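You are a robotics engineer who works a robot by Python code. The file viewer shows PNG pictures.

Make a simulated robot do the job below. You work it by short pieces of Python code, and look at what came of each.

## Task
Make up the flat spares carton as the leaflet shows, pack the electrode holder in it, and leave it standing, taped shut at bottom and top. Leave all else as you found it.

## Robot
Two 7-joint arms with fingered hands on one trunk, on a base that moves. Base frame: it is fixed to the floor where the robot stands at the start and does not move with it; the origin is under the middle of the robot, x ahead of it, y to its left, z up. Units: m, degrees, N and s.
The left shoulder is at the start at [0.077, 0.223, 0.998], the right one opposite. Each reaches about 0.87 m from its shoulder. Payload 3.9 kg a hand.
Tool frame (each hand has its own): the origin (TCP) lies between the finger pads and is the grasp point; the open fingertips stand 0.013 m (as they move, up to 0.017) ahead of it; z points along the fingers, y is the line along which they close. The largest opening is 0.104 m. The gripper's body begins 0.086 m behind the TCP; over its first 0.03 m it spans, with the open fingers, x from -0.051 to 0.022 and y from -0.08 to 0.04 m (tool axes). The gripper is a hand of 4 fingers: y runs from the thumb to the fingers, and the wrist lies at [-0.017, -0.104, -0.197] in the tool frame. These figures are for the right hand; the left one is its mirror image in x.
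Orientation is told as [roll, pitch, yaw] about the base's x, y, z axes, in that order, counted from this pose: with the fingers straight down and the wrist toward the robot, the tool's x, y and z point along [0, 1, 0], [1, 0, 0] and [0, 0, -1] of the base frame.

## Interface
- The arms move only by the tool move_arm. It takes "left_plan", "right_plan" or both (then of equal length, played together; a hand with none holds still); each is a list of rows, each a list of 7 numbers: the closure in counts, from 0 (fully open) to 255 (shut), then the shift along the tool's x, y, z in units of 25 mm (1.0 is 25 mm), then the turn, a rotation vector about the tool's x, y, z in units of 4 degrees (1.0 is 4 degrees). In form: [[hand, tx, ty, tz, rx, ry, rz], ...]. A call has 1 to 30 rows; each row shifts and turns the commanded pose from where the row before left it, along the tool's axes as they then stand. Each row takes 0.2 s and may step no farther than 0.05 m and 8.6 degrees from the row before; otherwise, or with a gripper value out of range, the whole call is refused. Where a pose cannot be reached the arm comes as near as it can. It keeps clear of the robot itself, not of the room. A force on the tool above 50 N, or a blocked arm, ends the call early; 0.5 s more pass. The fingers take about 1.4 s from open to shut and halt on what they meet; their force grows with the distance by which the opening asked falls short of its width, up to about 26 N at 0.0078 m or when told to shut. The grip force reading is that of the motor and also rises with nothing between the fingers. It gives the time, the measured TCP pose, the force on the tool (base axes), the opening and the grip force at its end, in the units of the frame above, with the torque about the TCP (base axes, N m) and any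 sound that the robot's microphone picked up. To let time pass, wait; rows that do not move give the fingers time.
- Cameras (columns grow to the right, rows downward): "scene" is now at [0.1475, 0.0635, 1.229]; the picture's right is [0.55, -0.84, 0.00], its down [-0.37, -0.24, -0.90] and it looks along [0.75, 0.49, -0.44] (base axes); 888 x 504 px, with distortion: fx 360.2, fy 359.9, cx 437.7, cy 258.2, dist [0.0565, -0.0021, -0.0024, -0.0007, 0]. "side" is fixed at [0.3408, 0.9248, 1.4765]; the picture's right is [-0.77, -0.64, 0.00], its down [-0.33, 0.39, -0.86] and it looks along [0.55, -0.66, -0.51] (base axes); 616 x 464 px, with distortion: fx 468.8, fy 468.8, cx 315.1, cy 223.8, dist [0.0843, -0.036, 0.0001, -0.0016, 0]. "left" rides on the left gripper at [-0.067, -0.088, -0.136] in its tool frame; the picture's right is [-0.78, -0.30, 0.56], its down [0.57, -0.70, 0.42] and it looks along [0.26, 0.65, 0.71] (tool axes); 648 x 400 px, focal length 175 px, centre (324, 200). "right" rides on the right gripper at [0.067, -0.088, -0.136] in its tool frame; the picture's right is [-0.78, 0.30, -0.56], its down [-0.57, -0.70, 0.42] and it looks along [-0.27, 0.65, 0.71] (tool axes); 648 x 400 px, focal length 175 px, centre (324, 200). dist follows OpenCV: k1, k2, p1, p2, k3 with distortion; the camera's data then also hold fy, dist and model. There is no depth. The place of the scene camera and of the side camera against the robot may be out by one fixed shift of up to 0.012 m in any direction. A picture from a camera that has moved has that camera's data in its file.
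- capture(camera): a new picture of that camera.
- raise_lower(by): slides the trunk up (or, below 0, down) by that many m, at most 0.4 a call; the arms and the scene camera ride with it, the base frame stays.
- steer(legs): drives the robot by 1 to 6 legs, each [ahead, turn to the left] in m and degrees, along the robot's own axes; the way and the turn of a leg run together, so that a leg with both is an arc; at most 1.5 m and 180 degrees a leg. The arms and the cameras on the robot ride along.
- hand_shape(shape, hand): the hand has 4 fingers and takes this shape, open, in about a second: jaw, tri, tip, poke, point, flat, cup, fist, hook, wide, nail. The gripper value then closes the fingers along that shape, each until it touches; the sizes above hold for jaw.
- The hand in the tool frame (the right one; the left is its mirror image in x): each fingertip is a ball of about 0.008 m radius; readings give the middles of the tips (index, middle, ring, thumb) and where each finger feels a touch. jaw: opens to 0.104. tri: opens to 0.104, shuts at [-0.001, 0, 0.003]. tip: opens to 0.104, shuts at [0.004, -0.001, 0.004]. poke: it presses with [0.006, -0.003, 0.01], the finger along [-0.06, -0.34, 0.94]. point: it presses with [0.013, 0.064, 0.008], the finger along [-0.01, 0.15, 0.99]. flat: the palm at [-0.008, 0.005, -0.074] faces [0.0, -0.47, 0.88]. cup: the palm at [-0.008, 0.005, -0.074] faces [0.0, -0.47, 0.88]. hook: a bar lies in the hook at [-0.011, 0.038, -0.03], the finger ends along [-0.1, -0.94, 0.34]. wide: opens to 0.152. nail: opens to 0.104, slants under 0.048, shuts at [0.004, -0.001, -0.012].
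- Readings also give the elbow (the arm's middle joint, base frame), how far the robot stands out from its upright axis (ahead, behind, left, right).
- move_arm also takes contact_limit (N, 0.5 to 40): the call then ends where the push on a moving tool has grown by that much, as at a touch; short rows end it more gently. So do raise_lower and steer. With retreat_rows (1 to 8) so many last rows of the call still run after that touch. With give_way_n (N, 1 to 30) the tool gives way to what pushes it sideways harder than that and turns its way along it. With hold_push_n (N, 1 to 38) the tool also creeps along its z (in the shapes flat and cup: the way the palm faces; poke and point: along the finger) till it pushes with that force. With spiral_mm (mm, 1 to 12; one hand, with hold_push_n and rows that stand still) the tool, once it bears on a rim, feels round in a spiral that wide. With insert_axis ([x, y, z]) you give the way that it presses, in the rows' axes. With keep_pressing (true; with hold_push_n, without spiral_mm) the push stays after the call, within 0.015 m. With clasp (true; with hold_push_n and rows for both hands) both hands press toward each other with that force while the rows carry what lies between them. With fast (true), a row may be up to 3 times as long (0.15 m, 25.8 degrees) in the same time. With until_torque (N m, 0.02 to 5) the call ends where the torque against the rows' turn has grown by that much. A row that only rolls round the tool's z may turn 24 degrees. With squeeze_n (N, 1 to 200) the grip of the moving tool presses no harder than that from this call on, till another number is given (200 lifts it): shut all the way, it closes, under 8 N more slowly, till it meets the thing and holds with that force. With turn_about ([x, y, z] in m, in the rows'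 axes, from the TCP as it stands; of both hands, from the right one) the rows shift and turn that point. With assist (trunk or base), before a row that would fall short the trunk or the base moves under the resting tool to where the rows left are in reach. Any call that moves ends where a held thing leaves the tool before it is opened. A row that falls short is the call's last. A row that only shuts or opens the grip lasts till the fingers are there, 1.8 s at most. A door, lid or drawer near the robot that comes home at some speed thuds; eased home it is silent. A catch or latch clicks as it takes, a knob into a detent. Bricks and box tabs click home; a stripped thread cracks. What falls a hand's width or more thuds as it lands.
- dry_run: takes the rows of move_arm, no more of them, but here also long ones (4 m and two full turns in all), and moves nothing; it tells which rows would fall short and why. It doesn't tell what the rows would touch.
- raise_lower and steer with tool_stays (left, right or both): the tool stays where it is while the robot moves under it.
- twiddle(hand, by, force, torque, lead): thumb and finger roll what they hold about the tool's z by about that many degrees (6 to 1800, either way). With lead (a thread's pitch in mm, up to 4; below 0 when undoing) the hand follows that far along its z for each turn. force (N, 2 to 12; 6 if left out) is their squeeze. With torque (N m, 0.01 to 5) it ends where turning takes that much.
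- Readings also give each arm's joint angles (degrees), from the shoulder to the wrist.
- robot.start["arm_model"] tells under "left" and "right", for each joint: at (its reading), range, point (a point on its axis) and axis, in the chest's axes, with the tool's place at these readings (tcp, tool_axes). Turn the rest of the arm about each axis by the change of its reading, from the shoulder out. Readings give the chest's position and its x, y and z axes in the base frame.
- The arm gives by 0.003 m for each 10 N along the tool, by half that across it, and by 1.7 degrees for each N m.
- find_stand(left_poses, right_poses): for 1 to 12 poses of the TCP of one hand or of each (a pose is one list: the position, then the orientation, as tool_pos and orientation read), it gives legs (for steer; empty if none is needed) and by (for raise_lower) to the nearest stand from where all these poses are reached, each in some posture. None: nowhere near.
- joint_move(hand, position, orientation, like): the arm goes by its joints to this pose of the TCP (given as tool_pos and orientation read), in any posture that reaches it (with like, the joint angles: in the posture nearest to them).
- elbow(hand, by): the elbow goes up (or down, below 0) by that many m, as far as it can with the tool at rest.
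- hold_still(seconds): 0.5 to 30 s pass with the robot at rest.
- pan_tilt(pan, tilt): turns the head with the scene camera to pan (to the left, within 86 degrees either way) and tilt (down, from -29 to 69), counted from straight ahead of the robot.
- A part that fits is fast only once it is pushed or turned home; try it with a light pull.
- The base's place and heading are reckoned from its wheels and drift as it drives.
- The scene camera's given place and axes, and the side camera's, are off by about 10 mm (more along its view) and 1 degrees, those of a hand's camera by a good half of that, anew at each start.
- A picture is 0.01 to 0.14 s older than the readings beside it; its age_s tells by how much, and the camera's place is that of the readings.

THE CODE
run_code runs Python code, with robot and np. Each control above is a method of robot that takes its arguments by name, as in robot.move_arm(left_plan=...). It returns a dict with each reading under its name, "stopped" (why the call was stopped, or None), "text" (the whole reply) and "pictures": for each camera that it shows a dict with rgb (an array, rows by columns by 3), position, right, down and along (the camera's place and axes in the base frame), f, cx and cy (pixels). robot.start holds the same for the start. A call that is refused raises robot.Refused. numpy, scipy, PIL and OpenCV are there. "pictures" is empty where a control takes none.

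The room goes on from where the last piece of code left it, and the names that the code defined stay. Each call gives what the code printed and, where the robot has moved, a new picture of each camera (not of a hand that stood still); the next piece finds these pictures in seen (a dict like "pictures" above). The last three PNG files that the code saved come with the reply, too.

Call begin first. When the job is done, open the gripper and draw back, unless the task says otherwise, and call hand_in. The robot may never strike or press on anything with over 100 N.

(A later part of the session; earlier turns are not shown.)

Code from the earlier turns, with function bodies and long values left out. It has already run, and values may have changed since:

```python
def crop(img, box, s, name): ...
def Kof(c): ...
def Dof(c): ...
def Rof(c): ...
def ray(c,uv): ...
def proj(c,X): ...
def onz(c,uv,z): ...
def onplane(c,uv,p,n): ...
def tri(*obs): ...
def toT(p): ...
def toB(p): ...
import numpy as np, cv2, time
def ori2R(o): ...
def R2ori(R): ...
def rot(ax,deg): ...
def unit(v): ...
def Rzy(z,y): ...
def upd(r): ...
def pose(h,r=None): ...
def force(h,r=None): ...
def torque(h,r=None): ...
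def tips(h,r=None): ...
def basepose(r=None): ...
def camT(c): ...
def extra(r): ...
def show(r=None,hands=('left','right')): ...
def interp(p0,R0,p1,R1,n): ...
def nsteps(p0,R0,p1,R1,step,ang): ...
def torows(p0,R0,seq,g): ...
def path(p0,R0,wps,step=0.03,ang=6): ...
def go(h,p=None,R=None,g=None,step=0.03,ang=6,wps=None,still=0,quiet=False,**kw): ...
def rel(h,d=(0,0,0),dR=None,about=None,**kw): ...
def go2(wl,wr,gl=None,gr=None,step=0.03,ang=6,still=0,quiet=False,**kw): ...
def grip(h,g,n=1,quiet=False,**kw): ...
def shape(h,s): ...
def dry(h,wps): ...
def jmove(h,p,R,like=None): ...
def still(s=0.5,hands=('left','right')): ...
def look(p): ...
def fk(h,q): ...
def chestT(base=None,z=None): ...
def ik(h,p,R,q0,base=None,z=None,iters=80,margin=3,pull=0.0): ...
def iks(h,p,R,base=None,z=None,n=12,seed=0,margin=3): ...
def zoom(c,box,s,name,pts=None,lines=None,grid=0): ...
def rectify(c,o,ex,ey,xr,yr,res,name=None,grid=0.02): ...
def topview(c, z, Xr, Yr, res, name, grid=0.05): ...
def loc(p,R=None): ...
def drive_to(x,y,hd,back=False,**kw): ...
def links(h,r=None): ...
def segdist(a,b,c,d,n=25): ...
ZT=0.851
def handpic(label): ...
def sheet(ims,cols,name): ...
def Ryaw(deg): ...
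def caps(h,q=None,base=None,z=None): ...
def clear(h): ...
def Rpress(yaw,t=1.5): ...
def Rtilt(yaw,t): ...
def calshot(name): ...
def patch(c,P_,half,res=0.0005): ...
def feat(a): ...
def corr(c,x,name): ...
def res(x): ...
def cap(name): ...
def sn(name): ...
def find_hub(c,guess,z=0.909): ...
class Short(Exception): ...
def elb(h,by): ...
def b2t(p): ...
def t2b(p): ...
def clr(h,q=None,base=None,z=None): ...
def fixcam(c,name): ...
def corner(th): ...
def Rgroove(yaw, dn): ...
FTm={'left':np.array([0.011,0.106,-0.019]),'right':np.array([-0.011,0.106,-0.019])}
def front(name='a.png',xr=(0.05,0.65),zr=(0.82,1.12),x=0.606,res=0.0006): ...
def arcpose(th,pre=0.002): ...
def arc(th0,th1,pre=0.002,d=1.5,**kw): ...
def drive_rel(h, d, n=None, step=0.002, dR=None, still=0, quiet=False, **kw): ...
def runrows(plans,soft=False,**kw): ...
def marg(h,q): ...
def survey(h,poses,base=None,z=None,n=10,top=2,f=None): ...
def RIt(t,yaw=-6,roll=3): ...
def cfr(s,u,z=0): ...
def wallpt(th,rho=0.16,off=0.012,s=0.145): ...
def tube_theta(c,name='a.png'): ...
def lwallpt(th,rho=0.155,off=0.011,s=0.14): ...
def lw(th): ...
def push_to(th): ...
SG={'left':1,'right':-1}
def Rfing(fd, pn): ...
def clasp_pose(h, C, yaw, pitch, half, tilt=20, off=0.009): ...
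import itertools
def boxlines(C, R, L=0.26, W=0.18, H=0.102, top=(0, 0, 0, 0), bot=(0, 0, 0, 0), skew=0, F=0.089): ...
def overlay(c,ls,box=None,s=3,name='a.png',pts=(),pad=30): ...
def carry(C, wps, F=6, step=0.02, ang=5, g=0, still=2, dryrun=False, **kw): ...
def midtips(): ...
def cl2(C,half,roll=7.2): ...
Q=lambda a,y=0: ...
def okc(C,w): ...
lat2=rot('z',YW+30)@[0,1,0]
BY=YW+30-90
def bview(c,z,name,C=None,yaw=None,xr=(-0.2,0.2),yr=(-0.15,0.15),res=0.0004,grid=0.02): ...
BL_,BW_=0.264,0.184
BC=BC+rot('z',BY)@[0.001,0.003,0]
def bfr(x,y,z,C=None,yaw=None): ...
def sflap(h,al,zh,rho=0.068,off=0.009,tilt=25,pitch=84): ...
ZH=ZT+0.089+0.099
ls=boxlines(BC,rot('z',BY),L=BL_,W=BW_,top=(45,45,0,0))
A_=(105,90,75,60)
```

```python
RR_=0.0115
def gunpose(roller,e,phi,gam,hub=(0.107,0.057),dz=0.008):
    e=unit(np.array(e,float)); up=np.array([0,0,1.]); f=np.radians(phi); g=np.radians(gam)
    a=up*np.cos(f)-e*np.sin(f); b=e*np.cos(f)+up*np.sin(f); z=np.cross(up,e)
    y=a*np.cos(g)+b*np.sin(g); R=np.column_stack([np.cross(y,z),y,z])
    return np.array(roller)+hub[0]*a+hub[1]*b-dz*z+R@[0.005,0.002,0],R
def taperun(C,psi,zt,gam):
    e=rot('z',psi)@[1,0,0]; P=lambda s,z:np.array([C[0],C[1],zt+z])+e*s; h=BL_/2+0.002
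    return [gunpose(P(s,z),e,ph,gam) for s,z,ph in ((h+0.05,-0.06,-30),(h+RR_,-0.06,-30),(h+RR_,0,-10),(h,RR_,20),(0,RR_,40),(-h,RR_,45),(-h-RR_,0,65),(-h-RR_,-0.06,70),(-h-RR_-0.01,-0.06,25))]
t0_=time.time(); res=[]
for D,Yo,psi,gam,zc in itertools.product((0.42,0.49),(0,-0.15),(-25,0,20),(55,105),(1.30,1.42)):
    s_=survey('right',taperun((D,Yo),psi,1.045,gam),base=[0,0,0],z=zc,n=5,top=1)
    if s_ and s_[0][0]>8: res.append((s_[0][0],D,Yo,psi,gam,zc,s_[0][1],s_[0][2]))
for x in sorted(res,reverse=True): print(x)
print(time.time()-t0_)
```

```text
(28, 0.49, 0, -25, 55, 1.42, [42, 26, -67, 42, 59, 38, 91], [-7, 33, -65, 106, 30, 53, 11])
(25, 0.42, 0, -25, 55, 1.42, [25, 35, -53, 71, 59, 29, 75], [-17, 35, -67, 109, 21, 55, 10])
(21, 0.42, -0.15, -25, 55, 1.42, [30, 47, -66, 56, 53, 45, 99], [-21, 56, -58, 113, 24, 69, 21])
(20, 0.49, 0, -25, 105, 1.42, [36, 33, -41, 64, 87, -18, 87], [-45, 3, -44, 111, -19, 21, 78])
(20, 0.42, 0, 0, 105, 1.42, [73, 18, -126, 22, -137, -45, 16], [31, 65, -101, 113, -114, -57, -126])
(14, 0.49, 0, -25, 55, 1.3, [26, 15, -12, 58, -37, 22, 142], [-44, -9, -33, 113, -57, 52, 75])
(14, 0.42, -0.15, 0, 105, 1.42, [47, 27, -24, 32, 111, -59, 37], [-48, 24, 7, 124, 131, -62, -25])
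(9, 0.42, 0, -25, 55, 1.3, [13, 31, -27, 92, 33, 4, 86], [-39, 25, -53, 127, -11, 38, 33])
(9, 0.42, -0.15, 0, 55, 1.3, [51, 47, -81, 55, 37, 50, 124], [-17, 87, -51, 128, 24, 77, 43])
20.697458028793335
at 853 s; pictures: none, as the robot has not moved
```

```python
def T2B(X,Y,yaw): p=t2b(np.array([X,Y,0.])); return p[0],p[1],yaw-28
def guncaps(p,R,gam):
    g=np.radians(gam); a=R[:,1]*np.cos(g)+R[:,0]*np.sin(g); b=R[:,1]*np.sin(g)-R[:,0]*np.cos(g)
    hub=p-R@[0.005,0.002,0]+0.008*R[:,2]; ro=hub-0.107*a-0.057*b
    return {'handle':(ro+0.16*a+0.026*b,ro+0.30*a+0.026*b,0.02),'roll':(hub-0.01*R[:,2],hub+0.01*R[:,2],0.056),'nose':(ro,hub,0.03)}
def capdist(A,B): return min((round(float(segdist(a[0],a[1],b[0],b[1])-a[2]-b[2]),3),ka,kb) for ka,a in A.items() for kb,b in B.items())
def lhold(C,psi,zt,s,dy,t=0):
    R=Rtilt(psi+dy,t); e=rot('z',psi)@[1,0,0]
    return np.array([C[0],C[1],zt+0.012])+e*s,R
for nm,bx,rb in (('A',(0.777,0.096,-36),(0.32,0.10,-5)),('B',(0.75,0.06,-15),(0.30,0.0,10)),('C',(0.74,0.04,0),(0.30,-0.14,25)),('C2',(0.74,0.05,-8),(0.31,-0.13,25)),('D',(0.74,0.05,12),(0.36,-0.29,42))):
  x,y,psi=T2B(*bx); bs=list(T2B(*rb))
  for zt,zc in ((1.045,1.42),(0.962,1.35)):
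    tr=taperun((x,y),psi,zt,55); s_=survey('right',tr,base=bs,z=zc,n=6,top=1)
    print(nm,zt,'R',s_)
    for s0,dy in ((0,-45),(0.06,-70)):
        sl=survey('left',[lhold((x,y),psi,zt,s0,dy)],base=bs,z=zc,n=6,top=2)
        for u in sl:
            Cl=caps('left',np.array(u[1],float),bs,zc); k=(1,2,3) if s0==0 else (5,6,7,8)
            print('    L',s0,u[0],u[1],'leaflet',u[3],[capdist(Cl,guncaps(*tr[i],55))[0] for i in k])
```

```text
A 1.045 R [(32, [19, 19, -32, 64, 33, 21, 81], [-29, 9, -52, 96, -6, 51, 25], 0.284, 0.098)]
    L 0 29 [86, 58, -118, 103, -49, 14, 126] leaflet 0.154 [0.124, 0.081, 0.034]
    L 0 23 [33, 52, -56, 121, 63, -54, -11] leaflet 0.114 [0.126, 0.083, 0.036]
    L 0.06 37 [82, 45, -110, 81, -32, 38, 92] leaflet 0.187 [0.067, 0.119, 0.153, 0.074]
    L 0.06 5 [113, 21, -142, 80, -150, -38, -114] leaflet 0.238 [0.066, 0.117, 0.15, 0.072]
A 0.962 R [(33, [20, 19, -35, 61, 36, 24, 80], [-27, 10, -53, 94, -2, 53, 22], 0.266, 0.033)]
    L 0 29 [84, 57, -118, 102, -47, 13, 124] leaflet 0.096 [0.125, 0.082, 0.035]
    L 0 24 [33, 52, -57, 120, 62, -52, -12] leaflet 0.063 [0.13, 0.085, 0.032]
    L 0.06 37 [80, 44, -110, 80, -31, 38, 90] leaflet 0.119 [0.063, 0.115, 0.149, 0.07]
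    L 0.06 3 [112, 19, -144, 78, -147, -38, -116] leaflet 0.225 [0.068, 0.119, 0.152, 0.074]
B 1.045 R [(25, [33, 35, -61, 59, 60, 34, 83], [-12, 38, -66, 109, 27, 56, 10], 0.402, 0.094)]
    L 0 25 [40, 47, -65, 119, 51, -52, 7] leaflet 0.186 [0.125, 0.081, 0.031]
    L 0 4 [63, 52, -82, 100, -98, 34, 168] leaflet 0.17 [0.127, 0.083, 0.031]
    L 0.06 58 [70, 40, -89, 76, -59, 43, 114] leaflet 0.162 [0.07, 0.122, 0.155, 0.077]
    L 0.06 3 [116, 12, -144, 77, -139, -35, -111] leaflet 0.264 [0.065, 0.117, 0.15, 0.071]
B 0.962 R [(27, [34, 32, -63, 54, 59, 37, 85], [-11, 37, -67, 106, 27, 57, 11], 0.392, 0.024)]
    L 0 26 [40, 46, -66, 118, 50, -51, 6] leaflet 0.152 [0.13, 0.085, 0.029]
    L 0 6 [57, 50, -77, 99, -101, 37, 166] leaflet 0.112 [0.129, 0.086, 0.035]
    L 0.06 58 [69, 38, -89, 75, -59, 42, 113] leaflet 0.101 [0.067, 0.12, 0.154, 0.075]
    L 0.06 4 [114, 13, -143, 76, -141, -33, -110] leaflet 0.239 [0.07, 0.122, 0.155, 0.077]
C 1.045 R [(26, [38, 31, -65, 49, 59, 37, 89], [-10, 37, -65, 108, 28, 55, 12], 0.444, 0.089)]
    L 0 29 [42, 45, -65, 115, 54, -52, 4] leaflet 0.285 [0.124, 0.082, 0.037]
    L 0 8 [65, 50, -84, 95, -93, 33, 164] leaflet 0.222 [0.124, 0.081, 0.032]
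    L 0.06 58 [70, 37, -89, 70, -56, 45, 111] leaflet 0.192 [0.067, 0.118, 0.151, 0.073]
    L 0.06 3 [114, 11, -144, 72, -143, -37, -107] leaflet 0.263 [0.063, 0.114, 0.148, 0.069]
C 0.962 R [(29, [39, 28, -68, 42, 58, 41, 92], [-9, 36, -65, 105, 28, 57, 13], 0.437, 0.015)]
    L 0 30 [42, 44, -66, 114, 53, -50, 4] leaflet 0.256 [0.13, 0.086, 0.032]
    L 0 9 [65, 49, -85, 94, -93, 32, 163] leaflet 0.188 [0.128, 0.084, 0.031]
    L 0.06 58 [69, 35, -89, 69, -56, 44, 110] leaflet 0.159 [0.063, 0.116, 0.15, 0.07]
    L 0.06 3 [112, 11, -144, 70, -143, -37, -107] leaflet 0.239 [0.068, 0.12, 0.154, 0.075]
C2 1.045 R [(31, [20, 29, -38, 65, 46, 25, 79], [-25, 19, -53, 103, 8, 51, 19], 0.429, 0.09)]
    L 0 29 [41, 44, -62, 115, 61, -54, -8] leaflet 0.267 [0.127, 0.084, 0.033]
    L 0 24 [66, 51, -87, 95, -82, 33, 148] leaflet 0.202 [0.127, 0.084, 0.037]
    L 0.06 50 [75, 36, -97, 71, -46, 45, 101] leaflet 0.191 [0.063, 0.115, 0.148, 0.07]
    L 0.06 3 [114, 10, -144, 71, -144, -42, -111] leaflet 0.262 [0.063, 0.115, 0.149, 0.07]
C2 0.962 R [(33, [22, 29, -42, 62, 49, 28, 79], [-22, 21, -55, 100, 12, 53, 16], 0.422, 0.017)]
    L 0 30 [40, 44, -63, 114, 61, -52, -9] leaflet 0.243 [0.128, 0.086, 0.037]
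    L 0 25 [66, 50, -88, 93, -82, 32, 147] leaflet 0.169 [0.126, 0.082, 0.031]
    L 0.06 57 [70, 34, -90, 68, -53, 48, 102] leaflet 0.152 [0.067, 0.119, 0.153, 0.074]
    L 0.06 4 [112, 10, -143, 69, -145, -41, -111] leaflet 0.237 [0.069, 0.122, 0.156, 0.077]
D 1.045 R [(30, [40, 27, -63, 44, 64, 36, 84], [-5, 30, -65, 104, 36, 52, 4], 0.432, 0.097)]
    L 0 36 [42, 43, -59, 108, 65, -54, -12] leaflet 0.291 [0.125, 0.083, 0.036]
    L 0 31 [66, 50, -86, 87, -75, 34, 141] leaflet 0.234 [0.126, 0.082, 0.032]
    L 0.06 49 [76, 33, -98, 61, -40, 49, 95] leaflet 0.191 [0.065, 0.118, 0.152, 0.073]
    L 0.06 4 [109, 12, -143, 61, -151, -45, -105] leaflet 0.247 [0.07, 0.123, 0.157, 0.078]
D 0.962 R [(33, [42, 23, -66, 35, 62, 40, 89], [-5, 28, -64, 101, 33, 54, 7], 0.426, 0.028)]
    L 0 37 [42, 43, -60, 107, 65, -53, -13] leaflet 0.271 [0.128, 0.085, 0.035]
    L 0 32 [66, 49, -87, 86, -74, 32, 140] leaflet 0.215 [0.13, 0.084, 0.026]
    L 0.06 55 [71, 32, -91, 58, -47, 51, 97] leaflet 0.172 [0.068, 0.12, 0.154, 0.075]
    L 0.06 4 [107, 11, -143, 60, -151, -45, -106] leaflet 0.221 [0.066, 0.118, 0.152, 0.073]
at 853 s; pictures: none, as the robot has not moved
```

```python
pl,Rl_=pose('left'); pr,Rr_=pose('right')
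r=go2([(pl+lat2*0.09+[0,0,0.02],Rl_)],[(pr-lat2*0.09+[0,0,0.02],Rr_)],step=0.02)
r=upd(robot.raise_lower(by=0.08)); print(r['chest position'])
def ready(h,x=0.30,y=0.22,z=-0.25,yaw=40): return loc([x,SG[h]*y,z],Ryaw(-SG[h]*yaw))
for h in ('left','right'):
    print(h,ready(h)[0],iks(h,*ready(h),n=8)[:3])
    p,R=pose(h); p1,R1=ready(h)
    print(dry(h,[(p1+[0.06,0,0.06],R1),(p1,R1)]))
```

```text
L p[ 0.6734 -0.1486  1.2036] z[ 0.43 -0.9  -0.06] y[ 0.07  0.1  -0.99] F[-0.2  0.3 -0.6] T[ 0.02 -0.02  0.  ] gap 0.0962 gf 0.0 q[ 28  40 -18 122  77 -76 152]
R p[ 0.8    -0.4077  1.2061] z[-0.42  0.91 -0.05] y[ 0.11 -0.   -0.99] F[ 0.2  0.  -0.4] T[-0.01  0.03  0.  ] gap 0.0 gf 0.1 q[ 52  61 -29  69 121 -97  95]
  t 854.8 stopped: None ["left joints allow a turn about the tool's z of: [360.0, -80.0]", "right joints allow a turn about the tool's z of: [30.0, -150.0]"]
[0.1426, -0.313, 1.416]
left [ 0.3799 -0.025   1.166 ] []
left hand would fall short: row 2, 3 (row 2: joint 4, 6 at its end (1 is at the shoulder); short by 0.066 m and 36.0 degrees; another posture of the arm reaches the last pose; with assist the robot looks for a place from which the rows are in reach)
left fingertips at the last pose, as now bent (base frame): [[0.457, -0.084, 1.19], [0.479, -0.063, 1.185], [0.483, -0.034, 1.188], [0.411, -0.089, 1.212]]
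right [ 0.4856 -0.4521  1.166 ] []
right hand would fall short: row 2, 3 (row 2: joint 1, 4 at its end (1 is at the shoulder); short by 0.034 m and 16.0 degrees; another posture of the arm reaches the last pose; with assist the robot looks for a place from which the rows are in reach)
right fingertips at the last pose, as now bent (base frame): [[0.527, -0.367, 1.19], [0.556, -0.375, 1.185], [0.573, -0.398, 1.19], [0.484, -0.385, 1.213]]
at 856 s; pictures: scene, right, left, side
```

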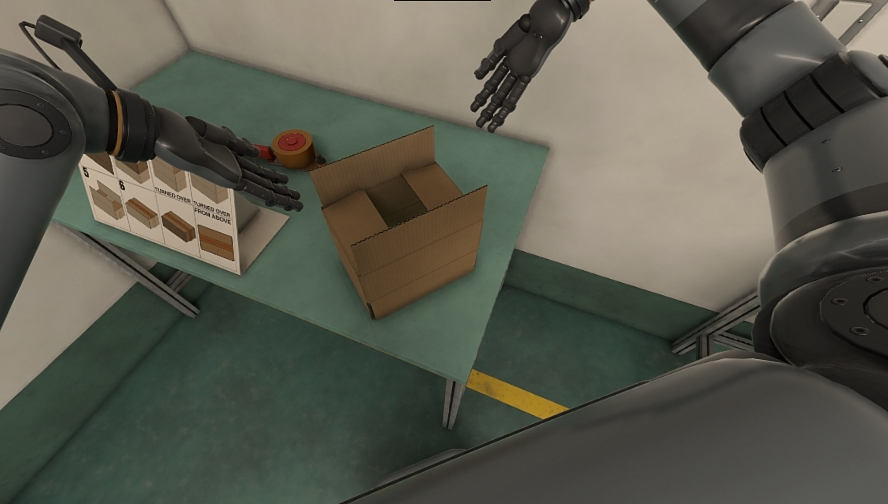

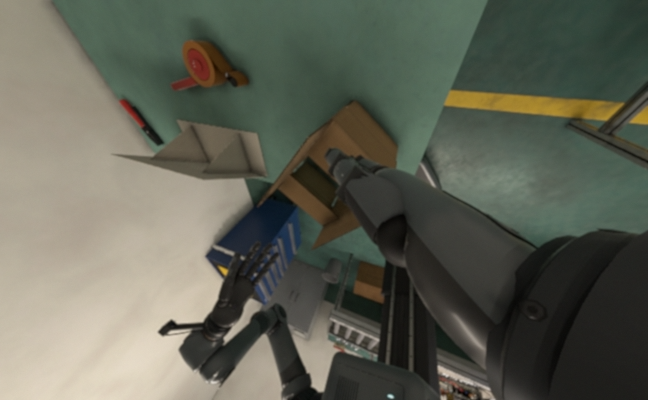

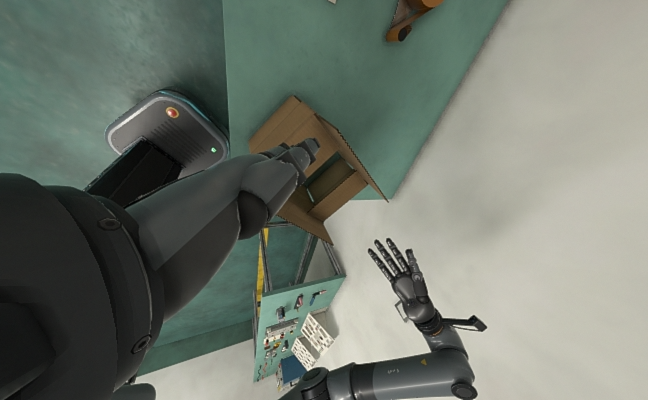

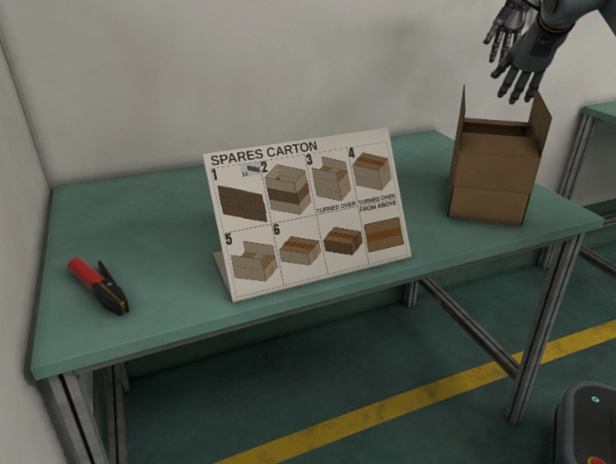

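```python
r=upd(robot.raise_lower(by=0.055)); print(r['chest position'],r['stands out'])
for h in ('left','right'): print(h,min(min(a[2],b[2])-rr_ for a,b,rr_ in caps(h).values()),tips(h)[:,2].min())
x,y,hd=T2B(0.315,0.10,-5); print(x,y,hd)
drive_to(x,y,hd)
look([BC[0],BC[1],1.0])
cs=cap('scene'); overlay(cs,boxlines(BC,rot('z',BY),L=BL_,W=BW_,top=(85,85,0,0)),s=3,name='a.png',pad=50)
```

```text
[0.142, -0.3123, 1.4728] [0.718, 0.235, 0.468, 0.512]
left 1.2348316876163101 1.2317928816689454
right 1.2757578937198177 1.2335248408073944
0.32507564802915107 -0.059588782991662904 -33
[[0, 39.92033785687269], [0.3109769277829615, 0], [0, -86.82033785687268]] [  0.3233  -0.051  -33.4   ] None []
at 867 s; pictures: scene, right, left, side, a.png
```

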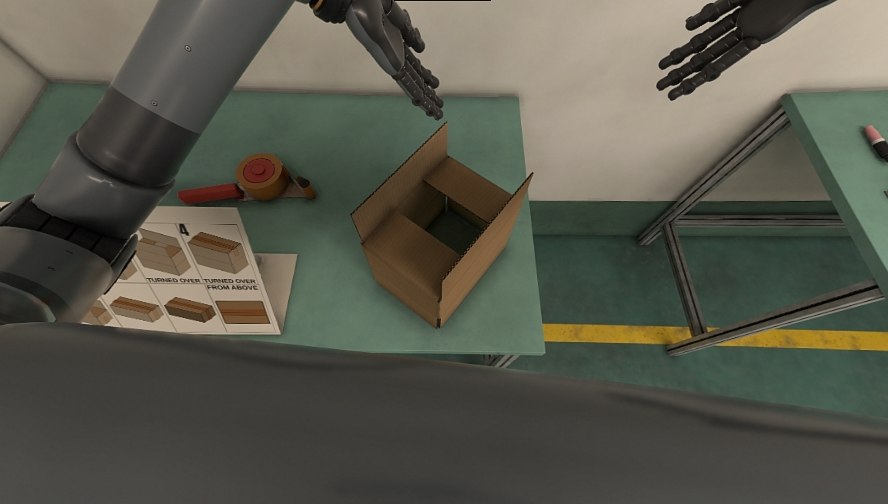

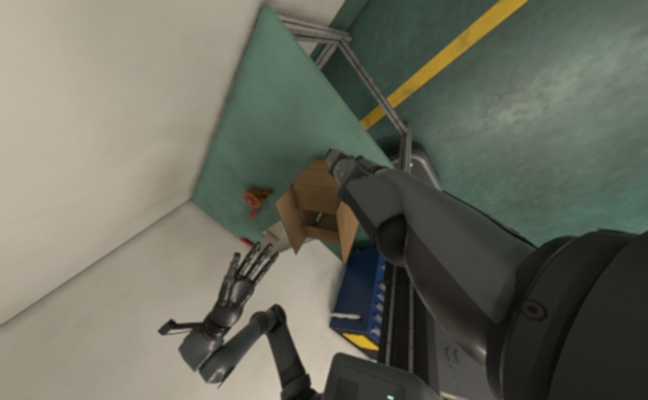

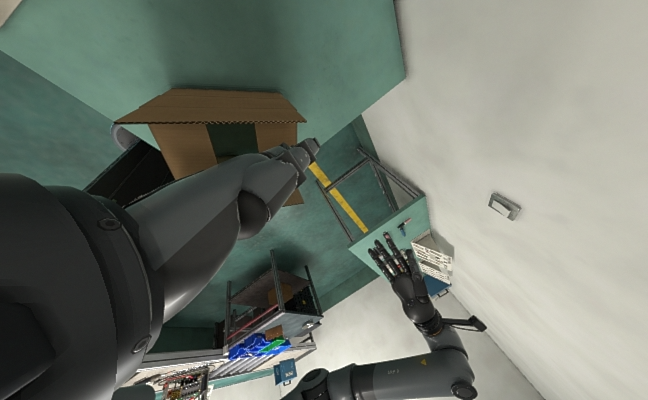

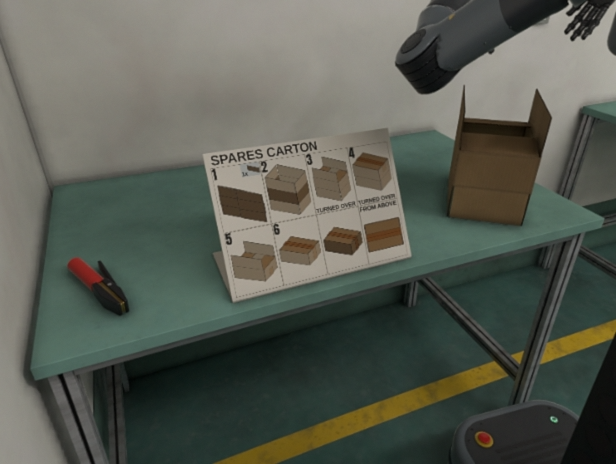

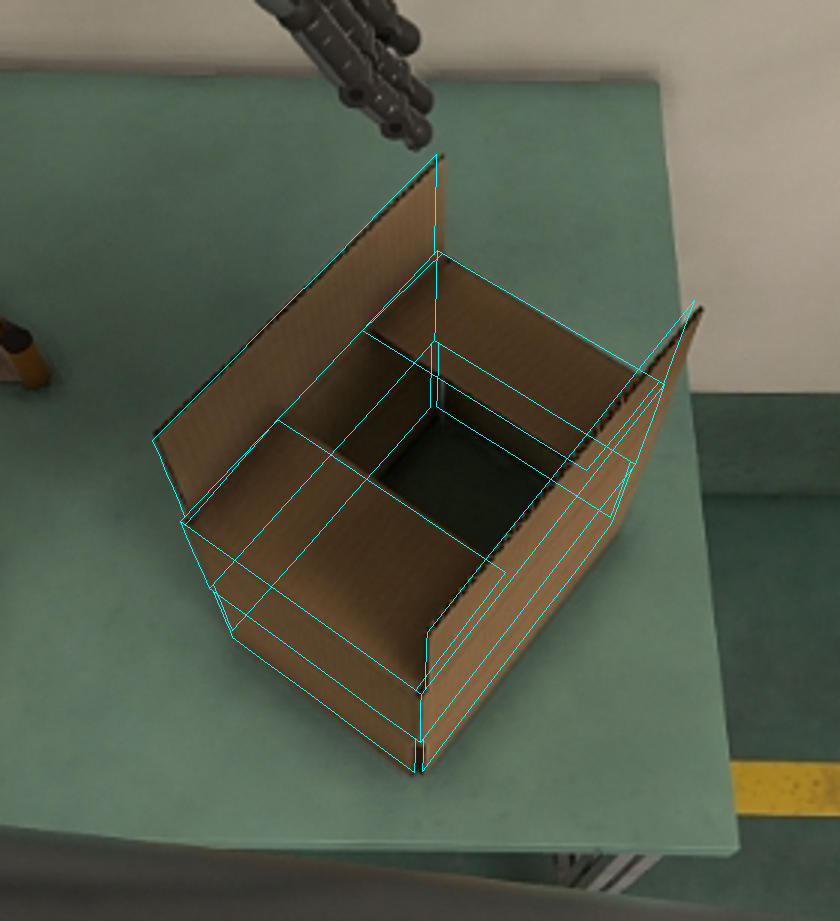

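```python
bview(cs,ZT+0.282,'a.png')
def lflap(h,al,zh,rho=0.07,off=0.009,tilt=35,pitch=70,s=0.0):
    sg=SG[h]; a=np.radians(al)
    d=BW_/2-rho*np.sin(a)+off*np.cos(a); z=zh+rho*np.cos(a)+off*np.sin(a)
    _,R=clasp_pose(h,BC,BY,pitch,0.1,tilt)
    return bfr(s,sg*d,z)-R@FTm[h],R
ZHL=ZT+0.089+0.103
for pitch,tilt in ((45,30),(70,30),(70,45),(90,35),(55,45)):
    for h in ('left','right'):
        print(pitch,tilt,h,survey(h,[lflap(h,a,ZHL,tilt=tilt,pitch=pitch) for a in (-20,0,45,90)],n=6,top=2))
```

```text
45 30 left [(28, [10, 40, -6, 97, 107, -87, 52], [2, 35, -15, 107, 97, -76, 53], 0.058, 0.214), (14, [11, 25, 5, 75, -91, 101, -147], [1, 17, -2, 84, -97, 91, -147], -0.001, 0.214)]
45 30 right [(9, [11, 68, -82, 135, -57, -46, -134], [18, 43, -83, 115, -49, -48, -140], 0.333, 0.214), (7, [-59, -5, -20, 132, -125, 38, -130], [-46, -15, -25, 113, -135, 29, -129], 0.333, 0.214)]
70 30 left [(35, [49, 65, -73, 74, -34, 74, -137], [45, 60, -76, 84, -39, 59, -133], 0.073, 0.232), (19, [24, 41, -14, 91, 104, -96, 78], [16, 36, -22, 101, 96, -85, 82], 0.113, 0.232)]
70 30 right [(8, [-36, 8, -8, 136, -133, 59, -76], [-25, 0, -19, 119, -147, 52, -72], 0.346, 0.232), (3, [31, 82, -88, 141, -37, -30, -113], [38, 56, -91, 123, -26, -38, -120], 0.346, 0.232)]
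70 45 left [(21, [49, 52, -73, 51, -28, 94, -145], [42, 50, -73, 66, -31, 78, -143], 0.041, 0.213), (6, [32, 35, -12, 68, 111, -109, 69], [22, 30, -18, 82, 106, -97, 71], 0.077, 0.213)]
70 45 right [(12, [-25, 62, -37, 131, -39, 3, -136], [-1, 47, -56, 115, -41, -7, -134], 0.364, 0.213), (12, [-25, 62, -37, 132, -37, 2, -138], [-1, 47, -56, 115, -39, -7, -137], 0.364, 0.213)]
90 35 left [(24, [61, 51, -85, 52, -29, 91, -124], [56, 49, -85, 66, -32, 75, -120], 0.111, 0.231), (10, [86, 48, -137, 60, 10, 85, -142], [85, 45, -134, 74, 11, 67, -143], 0.136, 0.231)]
90 35 right [(18, [-25, 14, -1, 126, -115, 69, -62], [-14, 7, -13, 111, -126, 59, -61], 0.365, 0.231), (11, [14, 85, -62, 133, -36, -2, -94], [39, 63, -86, 117, -31, -13, -94], 0.365, 0.231)]
55 45 left [(13, [41, 54, -64, 56, -29, 91, -159], [34, 51, -65, 69, -33, 76, -159], 0.005, 0.206), (9, [26, 36, -8, 73, 112, -106, 54], [15, 30, -15, 86, 107, -95, 55], 0.062, 0.206)]
55 45 right [(15, [49, 79, -113, 128, -86, -42, -77], [48, 55, -107, 111, -71, -43, -86], 0.358, 0.206), (15, [-33, 50, -33, 129, -54, 6, -147], [-11, 38, -50, 111, -59, -4, -142], 0.358, 0.206)]
at 867 s; pictures: a.png
```

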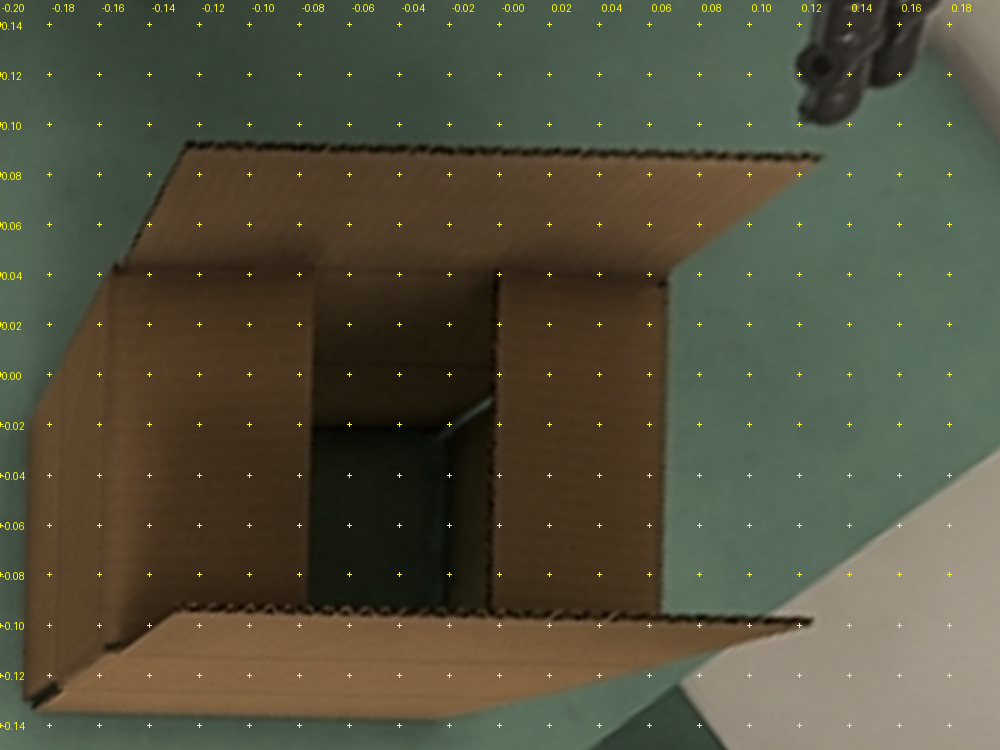

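```python
BC=BC+rot('z',BY)@[0,-0.003,0]; BY-=1.2
FT3={'left':np.array([[-0.0165,0.0962,-0.0245],[0.011,0.106,-0.0195],[0.039,0.0968,-0.0238]])}; FT3['right']=FT3['left']*[-1,1,1]
def flap_pose(h,hinge,out,al,R,rho=0.07,off=0.0085):
    a=np.radians(al); out=np.array(out,float); up=np.array([0,0,1.])
    along=up*np.cos(a)-out*np.sin(a); n=out*np.cos(a)+up*np.sin(a)
    T=FT3[h]@R.T; lead=((T-T[1])@n).min()
    return np.array(hinge)+rho*along+n*(off-lead)-T[1]
def lf(h,al,R,s=0.0,zh=None,**kw):
    return flap_pose(h,bfr(s,SG[h]*BW_/2,ZHL if zh is None else zh),rot('z',BY)@[0,SG[h],0],al,R,**kw),R
HD=basepose()[2]
for yaw,t in ((-70,25),(-85,25),(-85,40),(-100,30),(-60,40)):
    print('L',yaw,t,survey('left',[lf('left',a,Rtilt(HD+yaw,t)) for a in (-20,0,45,90)],n=6,top=2))
for yaw,t in ((45,10),(60,10),(60,25),(75,20)):
    print('R',yaw,t,survey('right',[lf('right',a,Rtilt(HD+yaw,t)) for a in (-20,0,45,90)],n=6,top=2))
show()
```

```text
L -70 25 [(21, [27, 58, -36, 112, 68, -83, -24], [25, 50, -48, 121, 53, -82, -9], 0.154, 0.254), (12, [90, 71, -118, 93, -64, 43, 132], [93, 58, -123, 101, -77, 33, 160], 0.162, 0.254)]
L -85 25 [(32, [85, 69, -111, 87, -62, 50, 114], [86, 59, -115, 96, -73, 40, 136], 0.166, 0.254)]
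L -85 40 [(20, [80, 63, -95, 86, -84, 68, 132], [80, 52, -98, 93, -91, 65, 152], 0.204, 0.262)]
L -100 30 [(36, [85, 64, -108, 82, -66, 57, 104], [85, 54, -111, 90, -74, 49, 123], 0.186, 0.257), (13, [33, 42, -31, 100, 60, -100, -58], [28, 36, -41, 108, 51, -97, -46], 0.13, 0.257)]
L -60 40 [(13, [39, 54, -46, 110, 65, -98, -6], [37, 44, -57, 117, 55, -98, 9], 0.154, 0.262), (3, [81, 65, -98, 90, -83, 67, 158], [112, 37, -142, 98, -54, 35, 169], 0.197, 0.262)]
R 45 10 [(8, [34, 84, -63, 136, -126, 46, -155], [38, 57, -66, 118, -135, 55, -153], 0.349, 0.24), (3, [-33, -16, -25, 141, -5, -96, -46], [-25, -19, -29, 121, -11, -84, -37], 0.349, 0.24)]
R 60 10 [(3, [-20, 14, -18, 141, 25, -96, -35], [-9, 9, -30, 122, 17, -87, -28], 0.359, 0.24), (3, [21, 83, -49, 128, -108, 45, 169], [18, 49, -42, 111, -126, 62, 167], 0.359, 0.24)]
R 60 25 [(3, [-1, 35, -30, 141, 35, -105, -8], [12, 25, -43, 121, 29, -97, -3], 0.341, 0.254)]
R 75 20 [(6, [108, 71, -141, 121, -75, 23, 152], [99, 47, -131, 102, -69, 20, 158], 0.353, 0.25), (3, [17, 71, -43, 141, 61, -72, -10], [29, 48, -57, 121, 52, -75, -6], 0.353, 0.25)]
L p[ 0.8052 -0.3392  1.338 ] z[-0.38 -0.92 -0.06] y[ 0.12  0.01 -0.99] F[ 0.3 -0.1  0.3] T[0.03 0.04 0.06] gap 0.0962 gf 0.1 q[ 29  41 -18 122  78 -76 152]
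R p[ 0.6962 -0.6046  1.3402] z[ 0.39  0.92 -0.05] y[ 0.07 -0.09 -0.99] F[-0.8 -0.3  0.3] T[-0.01  0.    0.  ] gap 0.0 gf 0.1 q[ 52  62 -30  69 121 -96  95]
at 867 s; pictures: none, as the robot has not moved
```

```python
b=basepose(); bs=[b[0]-0.09*np.cos(np.radians(HD)),b[1]-0.09*np.sin(np.radians(HD)),HD]
for yaw,t in ((-70,20),(-85,20),(-70,30)):
    print('L',yaw,t,survey('left',[lf('left',a,Rtilt(HD+yaw,t)) for a in (-20,0,45,90)],base=bs,n=6,top=2))
for yaw,t in ((30,10),(45,10),(60,10),(45,20),(60,20)):
    print('R',yaw,t,survey('right',[lf('right',a,Rtilt(HD+yaw,t)) for a in (-20,0,45,90)],base=bs,n=6,top=2))
```

```text
L -70 20 [(34, [39, 49, -39, 90, 71, -80, -36], [33, 44, -47, 102, 60, -75, -20], 0.147, 0.25), (33, [79, 62, -106, 70, -54, 49, 118], [81, 55, -112, 83, -65, 37, 139], 0.147, 0.25)]
L -85 20 [(35, [80, 56, -109, 61, -46, 55, 97], [81, 51, -112, 75, -54, 42, 114], 0.149, 0.25), (-1, [48, -9, 53, 72, 160, 108, 67], [36, -20, 41, 80, 161, 105, 75], 0.149, 0.247)]
L -70 30 [(26, [46, 47, -45, 88, 68, -87, -31], [41, 41, -52, 99, 59, -85, -15], 0.175, 0.257), (22, [77, 57, -96, 67, -71, 62, 129], [78, 51, -100, 79, -80, 54, 150], 0.175, 0.257)]
R 30 10 [(18, [56, 75, -79, 126, -128, 50, -133], [58, 50, -80, 105, -133, 53, -132], 0.336, 0.24), (5, [20, 67, -60, 139, 27, -64, 49], [31, 43, -68, 117, 24, -67, 50], 0.336, 0.24)]
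R 45 10 [(8, [19, 68, -52, 136, 41, -59, 25], [29, 46, -62, 116, 35, -62, 26], 0.349, 0.24), (3, [40, 76, -63, 120, -114, 47, -169], [45, 52, -66, 101, -123, 51, -165], 0.349, 0.24)]
R 60 10 [(13, [19, 67, -45, 131, 58, -59, -1], [30, 46, -56, 111, 49, -60, 2], 0.359, 0.24), (9, [101, 69, -138, 112, -62, 11, 148], [93, 46, -132, 94, -56, 9, 154], 0.359, 0.24)]
R 45 20 [(10, [29, 65, -54, 134, 51, -72, 26], [38, 43, -64, 113, 45, -73, 27], 0.339, 0.25), (4, [48, 71, -64, 116, -109, 60, -168], [53, 48, -69, 96, -116, 62, -166], 0.339, 0.25)]
R 60 20 [(14, [29, 64, -49, 130, 60, -72, 4], [38, 43, -60, 109, 53, -72, 6], 0.348, 0.25), (3, [94, 70, -120, 110, -81, 33, 168], [94, 44, -125, 90, -68, 26, 168], 0.348, 0.25)]
at 867 s; pictures: none, as the robot has not moved
```

```python
r=upd(robot.steer(legs=[[-0.11,0]])); print(basepose()); HD=basepose()[2]
RLf=Rtilt(HD-75,20); RRf=Rtilt(HD+60,15)
def up_(pr,dz): return (pr[0]+[0,0,dz],pr[1])
WL=[up_(lf('left',-20,RLf),0.11),lf('left',-20,RLf)]; WR=[up_(lf('right',-20,RRf),0.11),lf('right',-20,RRf)]
print(dry('left',WL+[lf('left',a,RLf) for a in (0,30,60,90)])); print(dry('right',WR+[lf('right',a,RRf) for a in (0,30,60,90)]))
look([BC[0],BC[1],1.0]); bview(cap('scene'),ZT+0.282,'a.png')
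```

```text
[  0.2356   0.0065 -34.1   ]
every row is in reach
left fingertips at the last pose, as now bent (base frame): [[0.73, -0.257, 1.058], [0.753, -0.275, 1.05], [0.782, -0.277, 1.056], [0.716, -0.222, 1.092]]
every row is in reach
right fingertips at the last pose, as now bent (base frame): [[0.693, -0.271, 1.056], [0.714, -0.292, 1.049], [0.719, -0.321, 1.056], [0.654, -0.264, 1.089]]
at 870 s; pictures: scene, right, left, side, a.png
```

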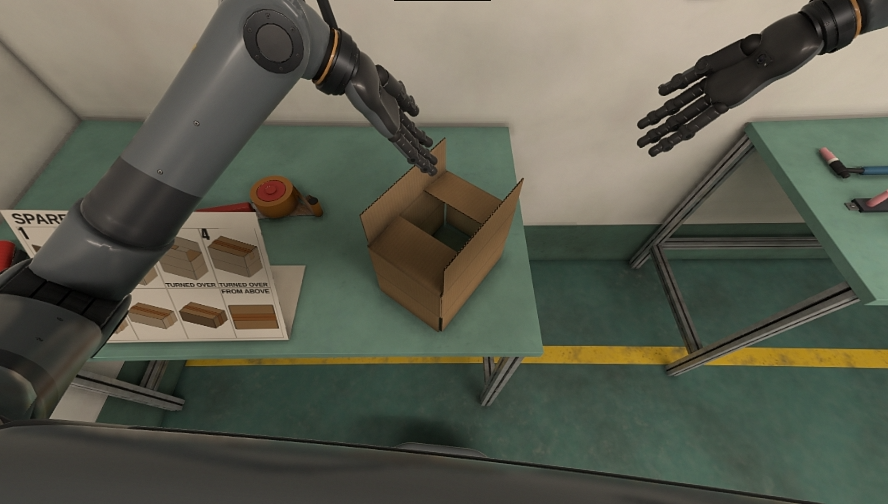

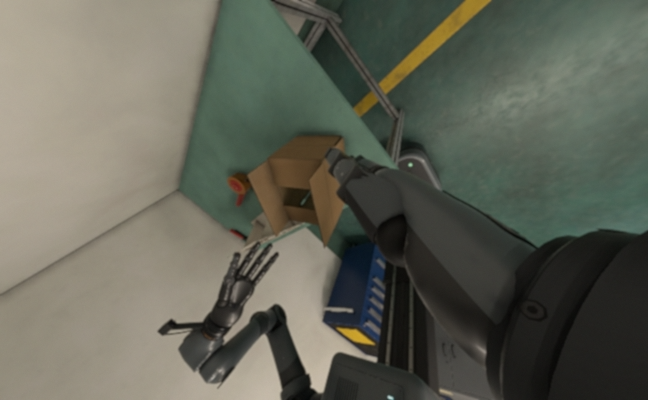

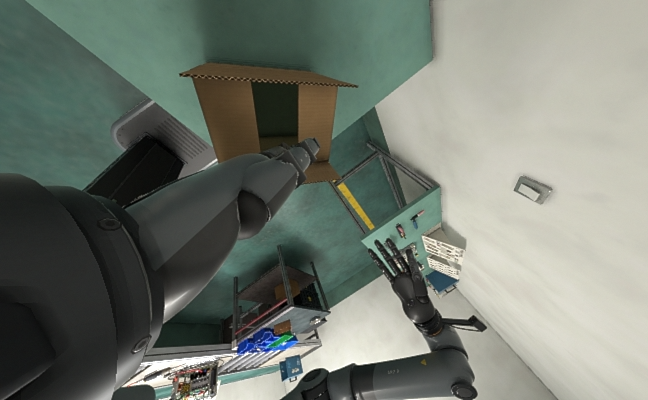

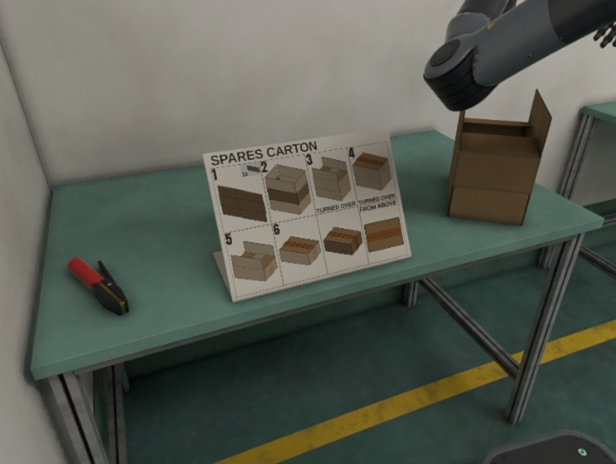

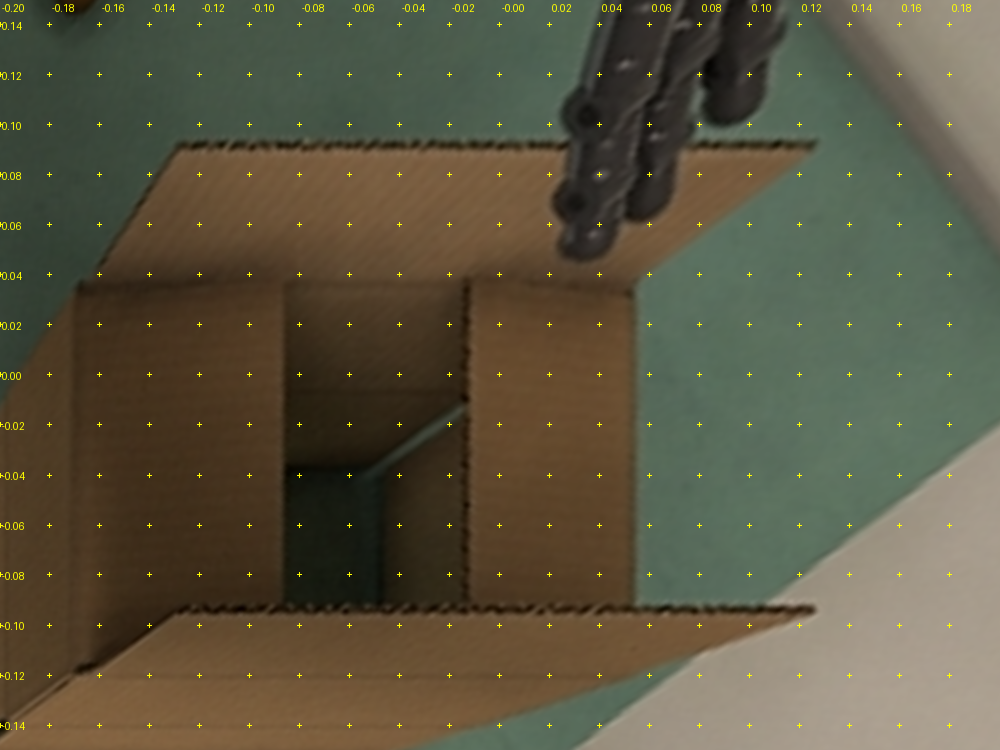

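```python
lfl=lambda a,**k:lf('left',a,RLf,s=0.022,**k); lfr=lambda a,**k:lf('right',a,RRf,s=-0.002,**k)
r=go2([up_(lfl(-20),0.11)],[up_(lfr(-20),0.11)]); print(clr('left'))
r=go2([lfl(-20)],[lfr(-20)]); print(clr('left'))
A_=(-8,0,15,30,45)
r=go2([lfl(a) for a in A_],[lfr(a) for a in A_],step=0.006,still=2,contact_limit=12)
overlay(cap('scene'),boxlines(BC,rot('z',BY),L=BL_,W=BW_,top=(85,85,45,45)),s=3,name='a.png',pad=50)
```

```text
L p[ 0.8875 -0.1384  1.2273] z[ 0.11  0.32 -0.94] y[-0.31 -0.89 -0.34] F[-0.1  0.1  0.1] T[ 0.02  0.   -0.02] gap 0.0962 gf 0.1 q[ 51  47 -33  84  76 -93 -40]
R p[ 0.5138 -0.3683  1.2244] z[-0.24 -0.11 -0.97] y[ 0.87  0.42 -0.26] F[ 0.4  0.1 -0.6] T[0.03 0.   0.  ] gap 0.0 gf 0.1 q[ 32  70 -36 135  75 -76   5]
  t 876.7 stopped: None ["left joints allow a turn about the tool's z of: [60.0, -120.0]", "right joints allow a turn about the tool's z of: [140.0, -190.0]"]
('elbow', 0.235, 0.403, 'palm', 0.409)
L p[ 0.8942 -0.1379  1.1188] z[ 0.11  0.33 -0.94] y[-0.31 -0.89 -0.35] F[ 0.4  0.4 -0.1] T[-0.05 -0.02  0.04] gap 0.0962 gf 0.1 q[ 46  41 -38  75  70 -83 -47]
R p[ 0.5145 -0.3678  1.1171] z[-0.23 -0.12 -0.97] y[ 0.87  0.42 -0.26] F[-1.9 -0.7  0.9] T[0.04 0.01 0.  ] gap 0.0 gf 0.1 q[ 25  64 -47 128  59 -67   2]
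  t 878.0 stopped: None ["left joints allow a turn about the tool's z of: [40.0, -190.0]", "right joints allow a turn about the tool's z of: [90.0, -190.0]"]
('cam', 0.163, 0.399, 'palm', 0.3)
L p[ 0.8503 -0.155   1.1336] z[ 0.12  0.34 -0.93] y[-0.28 -0.89 -0.36] F[5.9 2.1 0.1] T[ 0.08 -0.11  0.41] gap 0.0001 gf 0.0 q[ 43  43 -39  87  69 -84 -36]
R p[ 0.5538 -0.35    1.1192] z[-0.23 -0.12 -0.97] y[ 0.87  0.41 -0.25] F[-6.1 -2.9 -0.3] T[-0.02  0.   -0.16] gap 0.0 gf 0.0 q[ 31  56 -50 124  57 -70   4]
  t 881.1 stopped: stopped in row 12 (right hand): the force on the tool changed by as much as was asked; the commanded pose now lies on the row's line, as far along as the tool got ['left_touch: [[-0.0218, 0.1024, -0.023], -, -, -]', 'right_touch: [-, [-0.0136, 0.1106, -0.014], -, -]', "left joints allow a turn about the tool's z of: [70.0, -180.0]", "right joints allow a turn about the tool's z of: [90.0, -190.0]", "stopped in row 12 (right hand): the force on the tool changed by as much as was asked; the commanded pose now lies on the row's line, as far along as the tool got"]
at 881 s; pictures: scene, right, left, side, a.png
```

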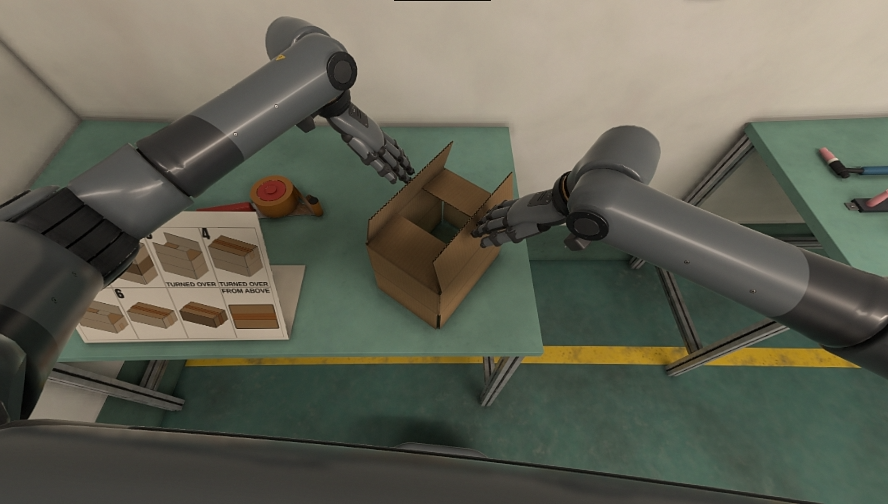

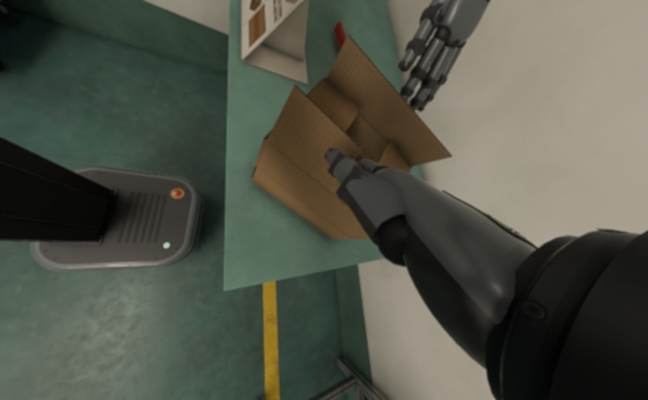

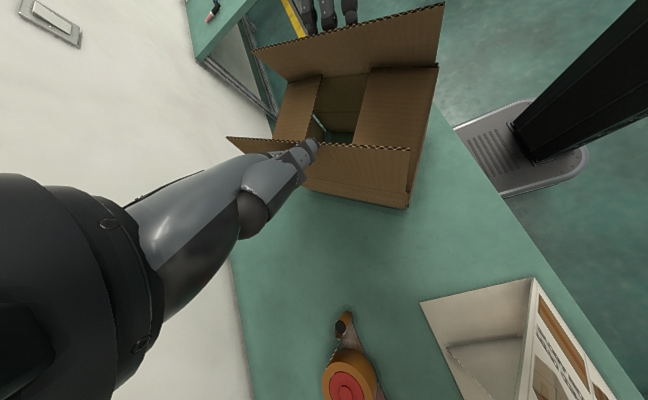

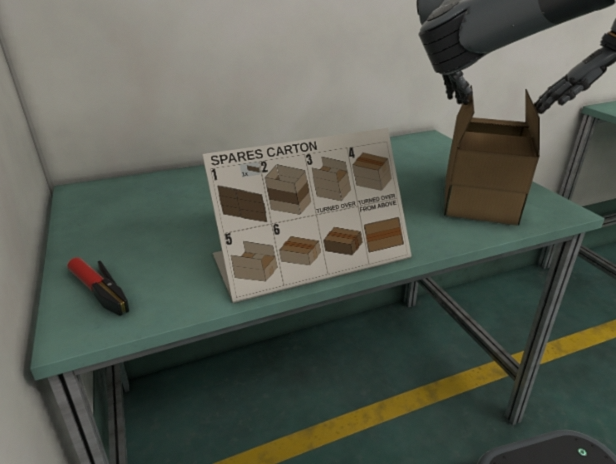

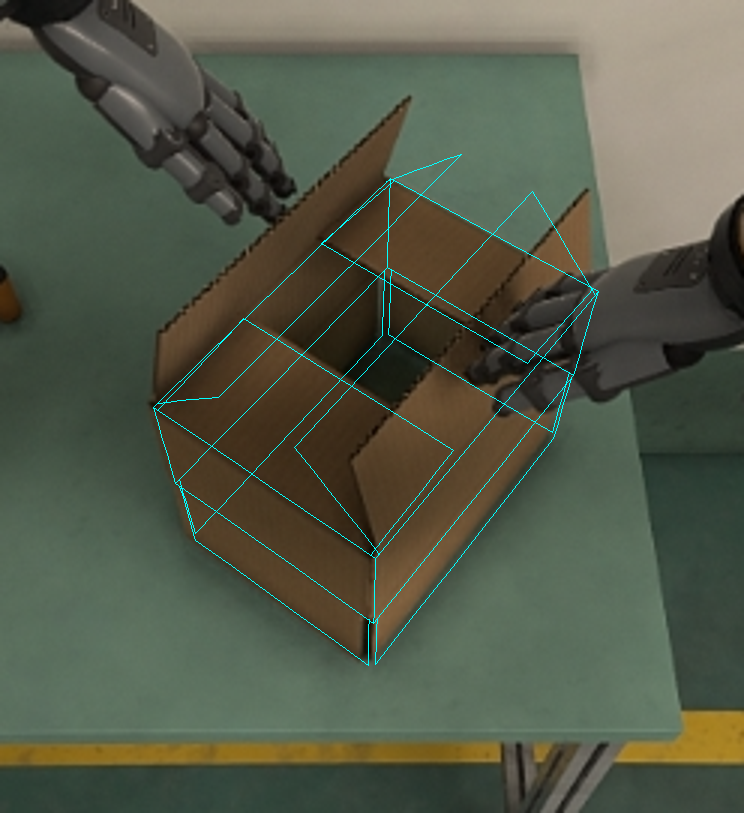

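```python
A_=(25,40,55)
r=go2([lfl(a,rho=0.066) for a in A_],[lfr(a) for a in A_],step=0.006,still=2,contact_limit=20)
overlay(cap('scene'),boxlines(BC,rot('z',BY),L=BL_,W=BW_,top=(85,85,55,55)),s=3,name='a.png',pad=50)
```

```text
L p[ 0.8527 -0.1555  1.1309] z[ 0.11  0.33 -0.94] y[-0.24 -0.91 -0.35] F[11.4  5.2 -1.1] T[ 0.12 -0.17  0.87] gap 0.0962 gf 0.0 q[ 42  43 -39  88  68 -82 -34]
R p[ 0.5577 -0.3493  1.1202] z[-0.23 -0.12 -0.97] y[ 0.87  0.42 -0.26] F[-11.9  -5.3   1.1] T[-0.02 -0.04 -0.16] gap 0.0 gf 0.0 q[ 31  56 -50 123  57 -71   4]
  t 882.6 stopped: stopped in row 4 (right hand): the force on the tool changed by as much as was asked; the commanded pose now lies on the row's line, as far along as the tool got ['left_touch: [[-0.0222, 0.1037, -0.0239], -, -, -]', 'right_touch: [-, [-0.0162, 0.1135, -0.0171], -, -]', "left joints allow a turn about the tool's z of: [70.0, -200.0]", "right joints allow a turn about the tool's z of: [90.0, -190.0]", "stopped in row 4 (right hand): the force on the tool changed by as much as was asked; the commanded pose now lies on the row's line, as far along as the tool got"]
at 883 s; pictures: scene, right, left, side, a.png
```

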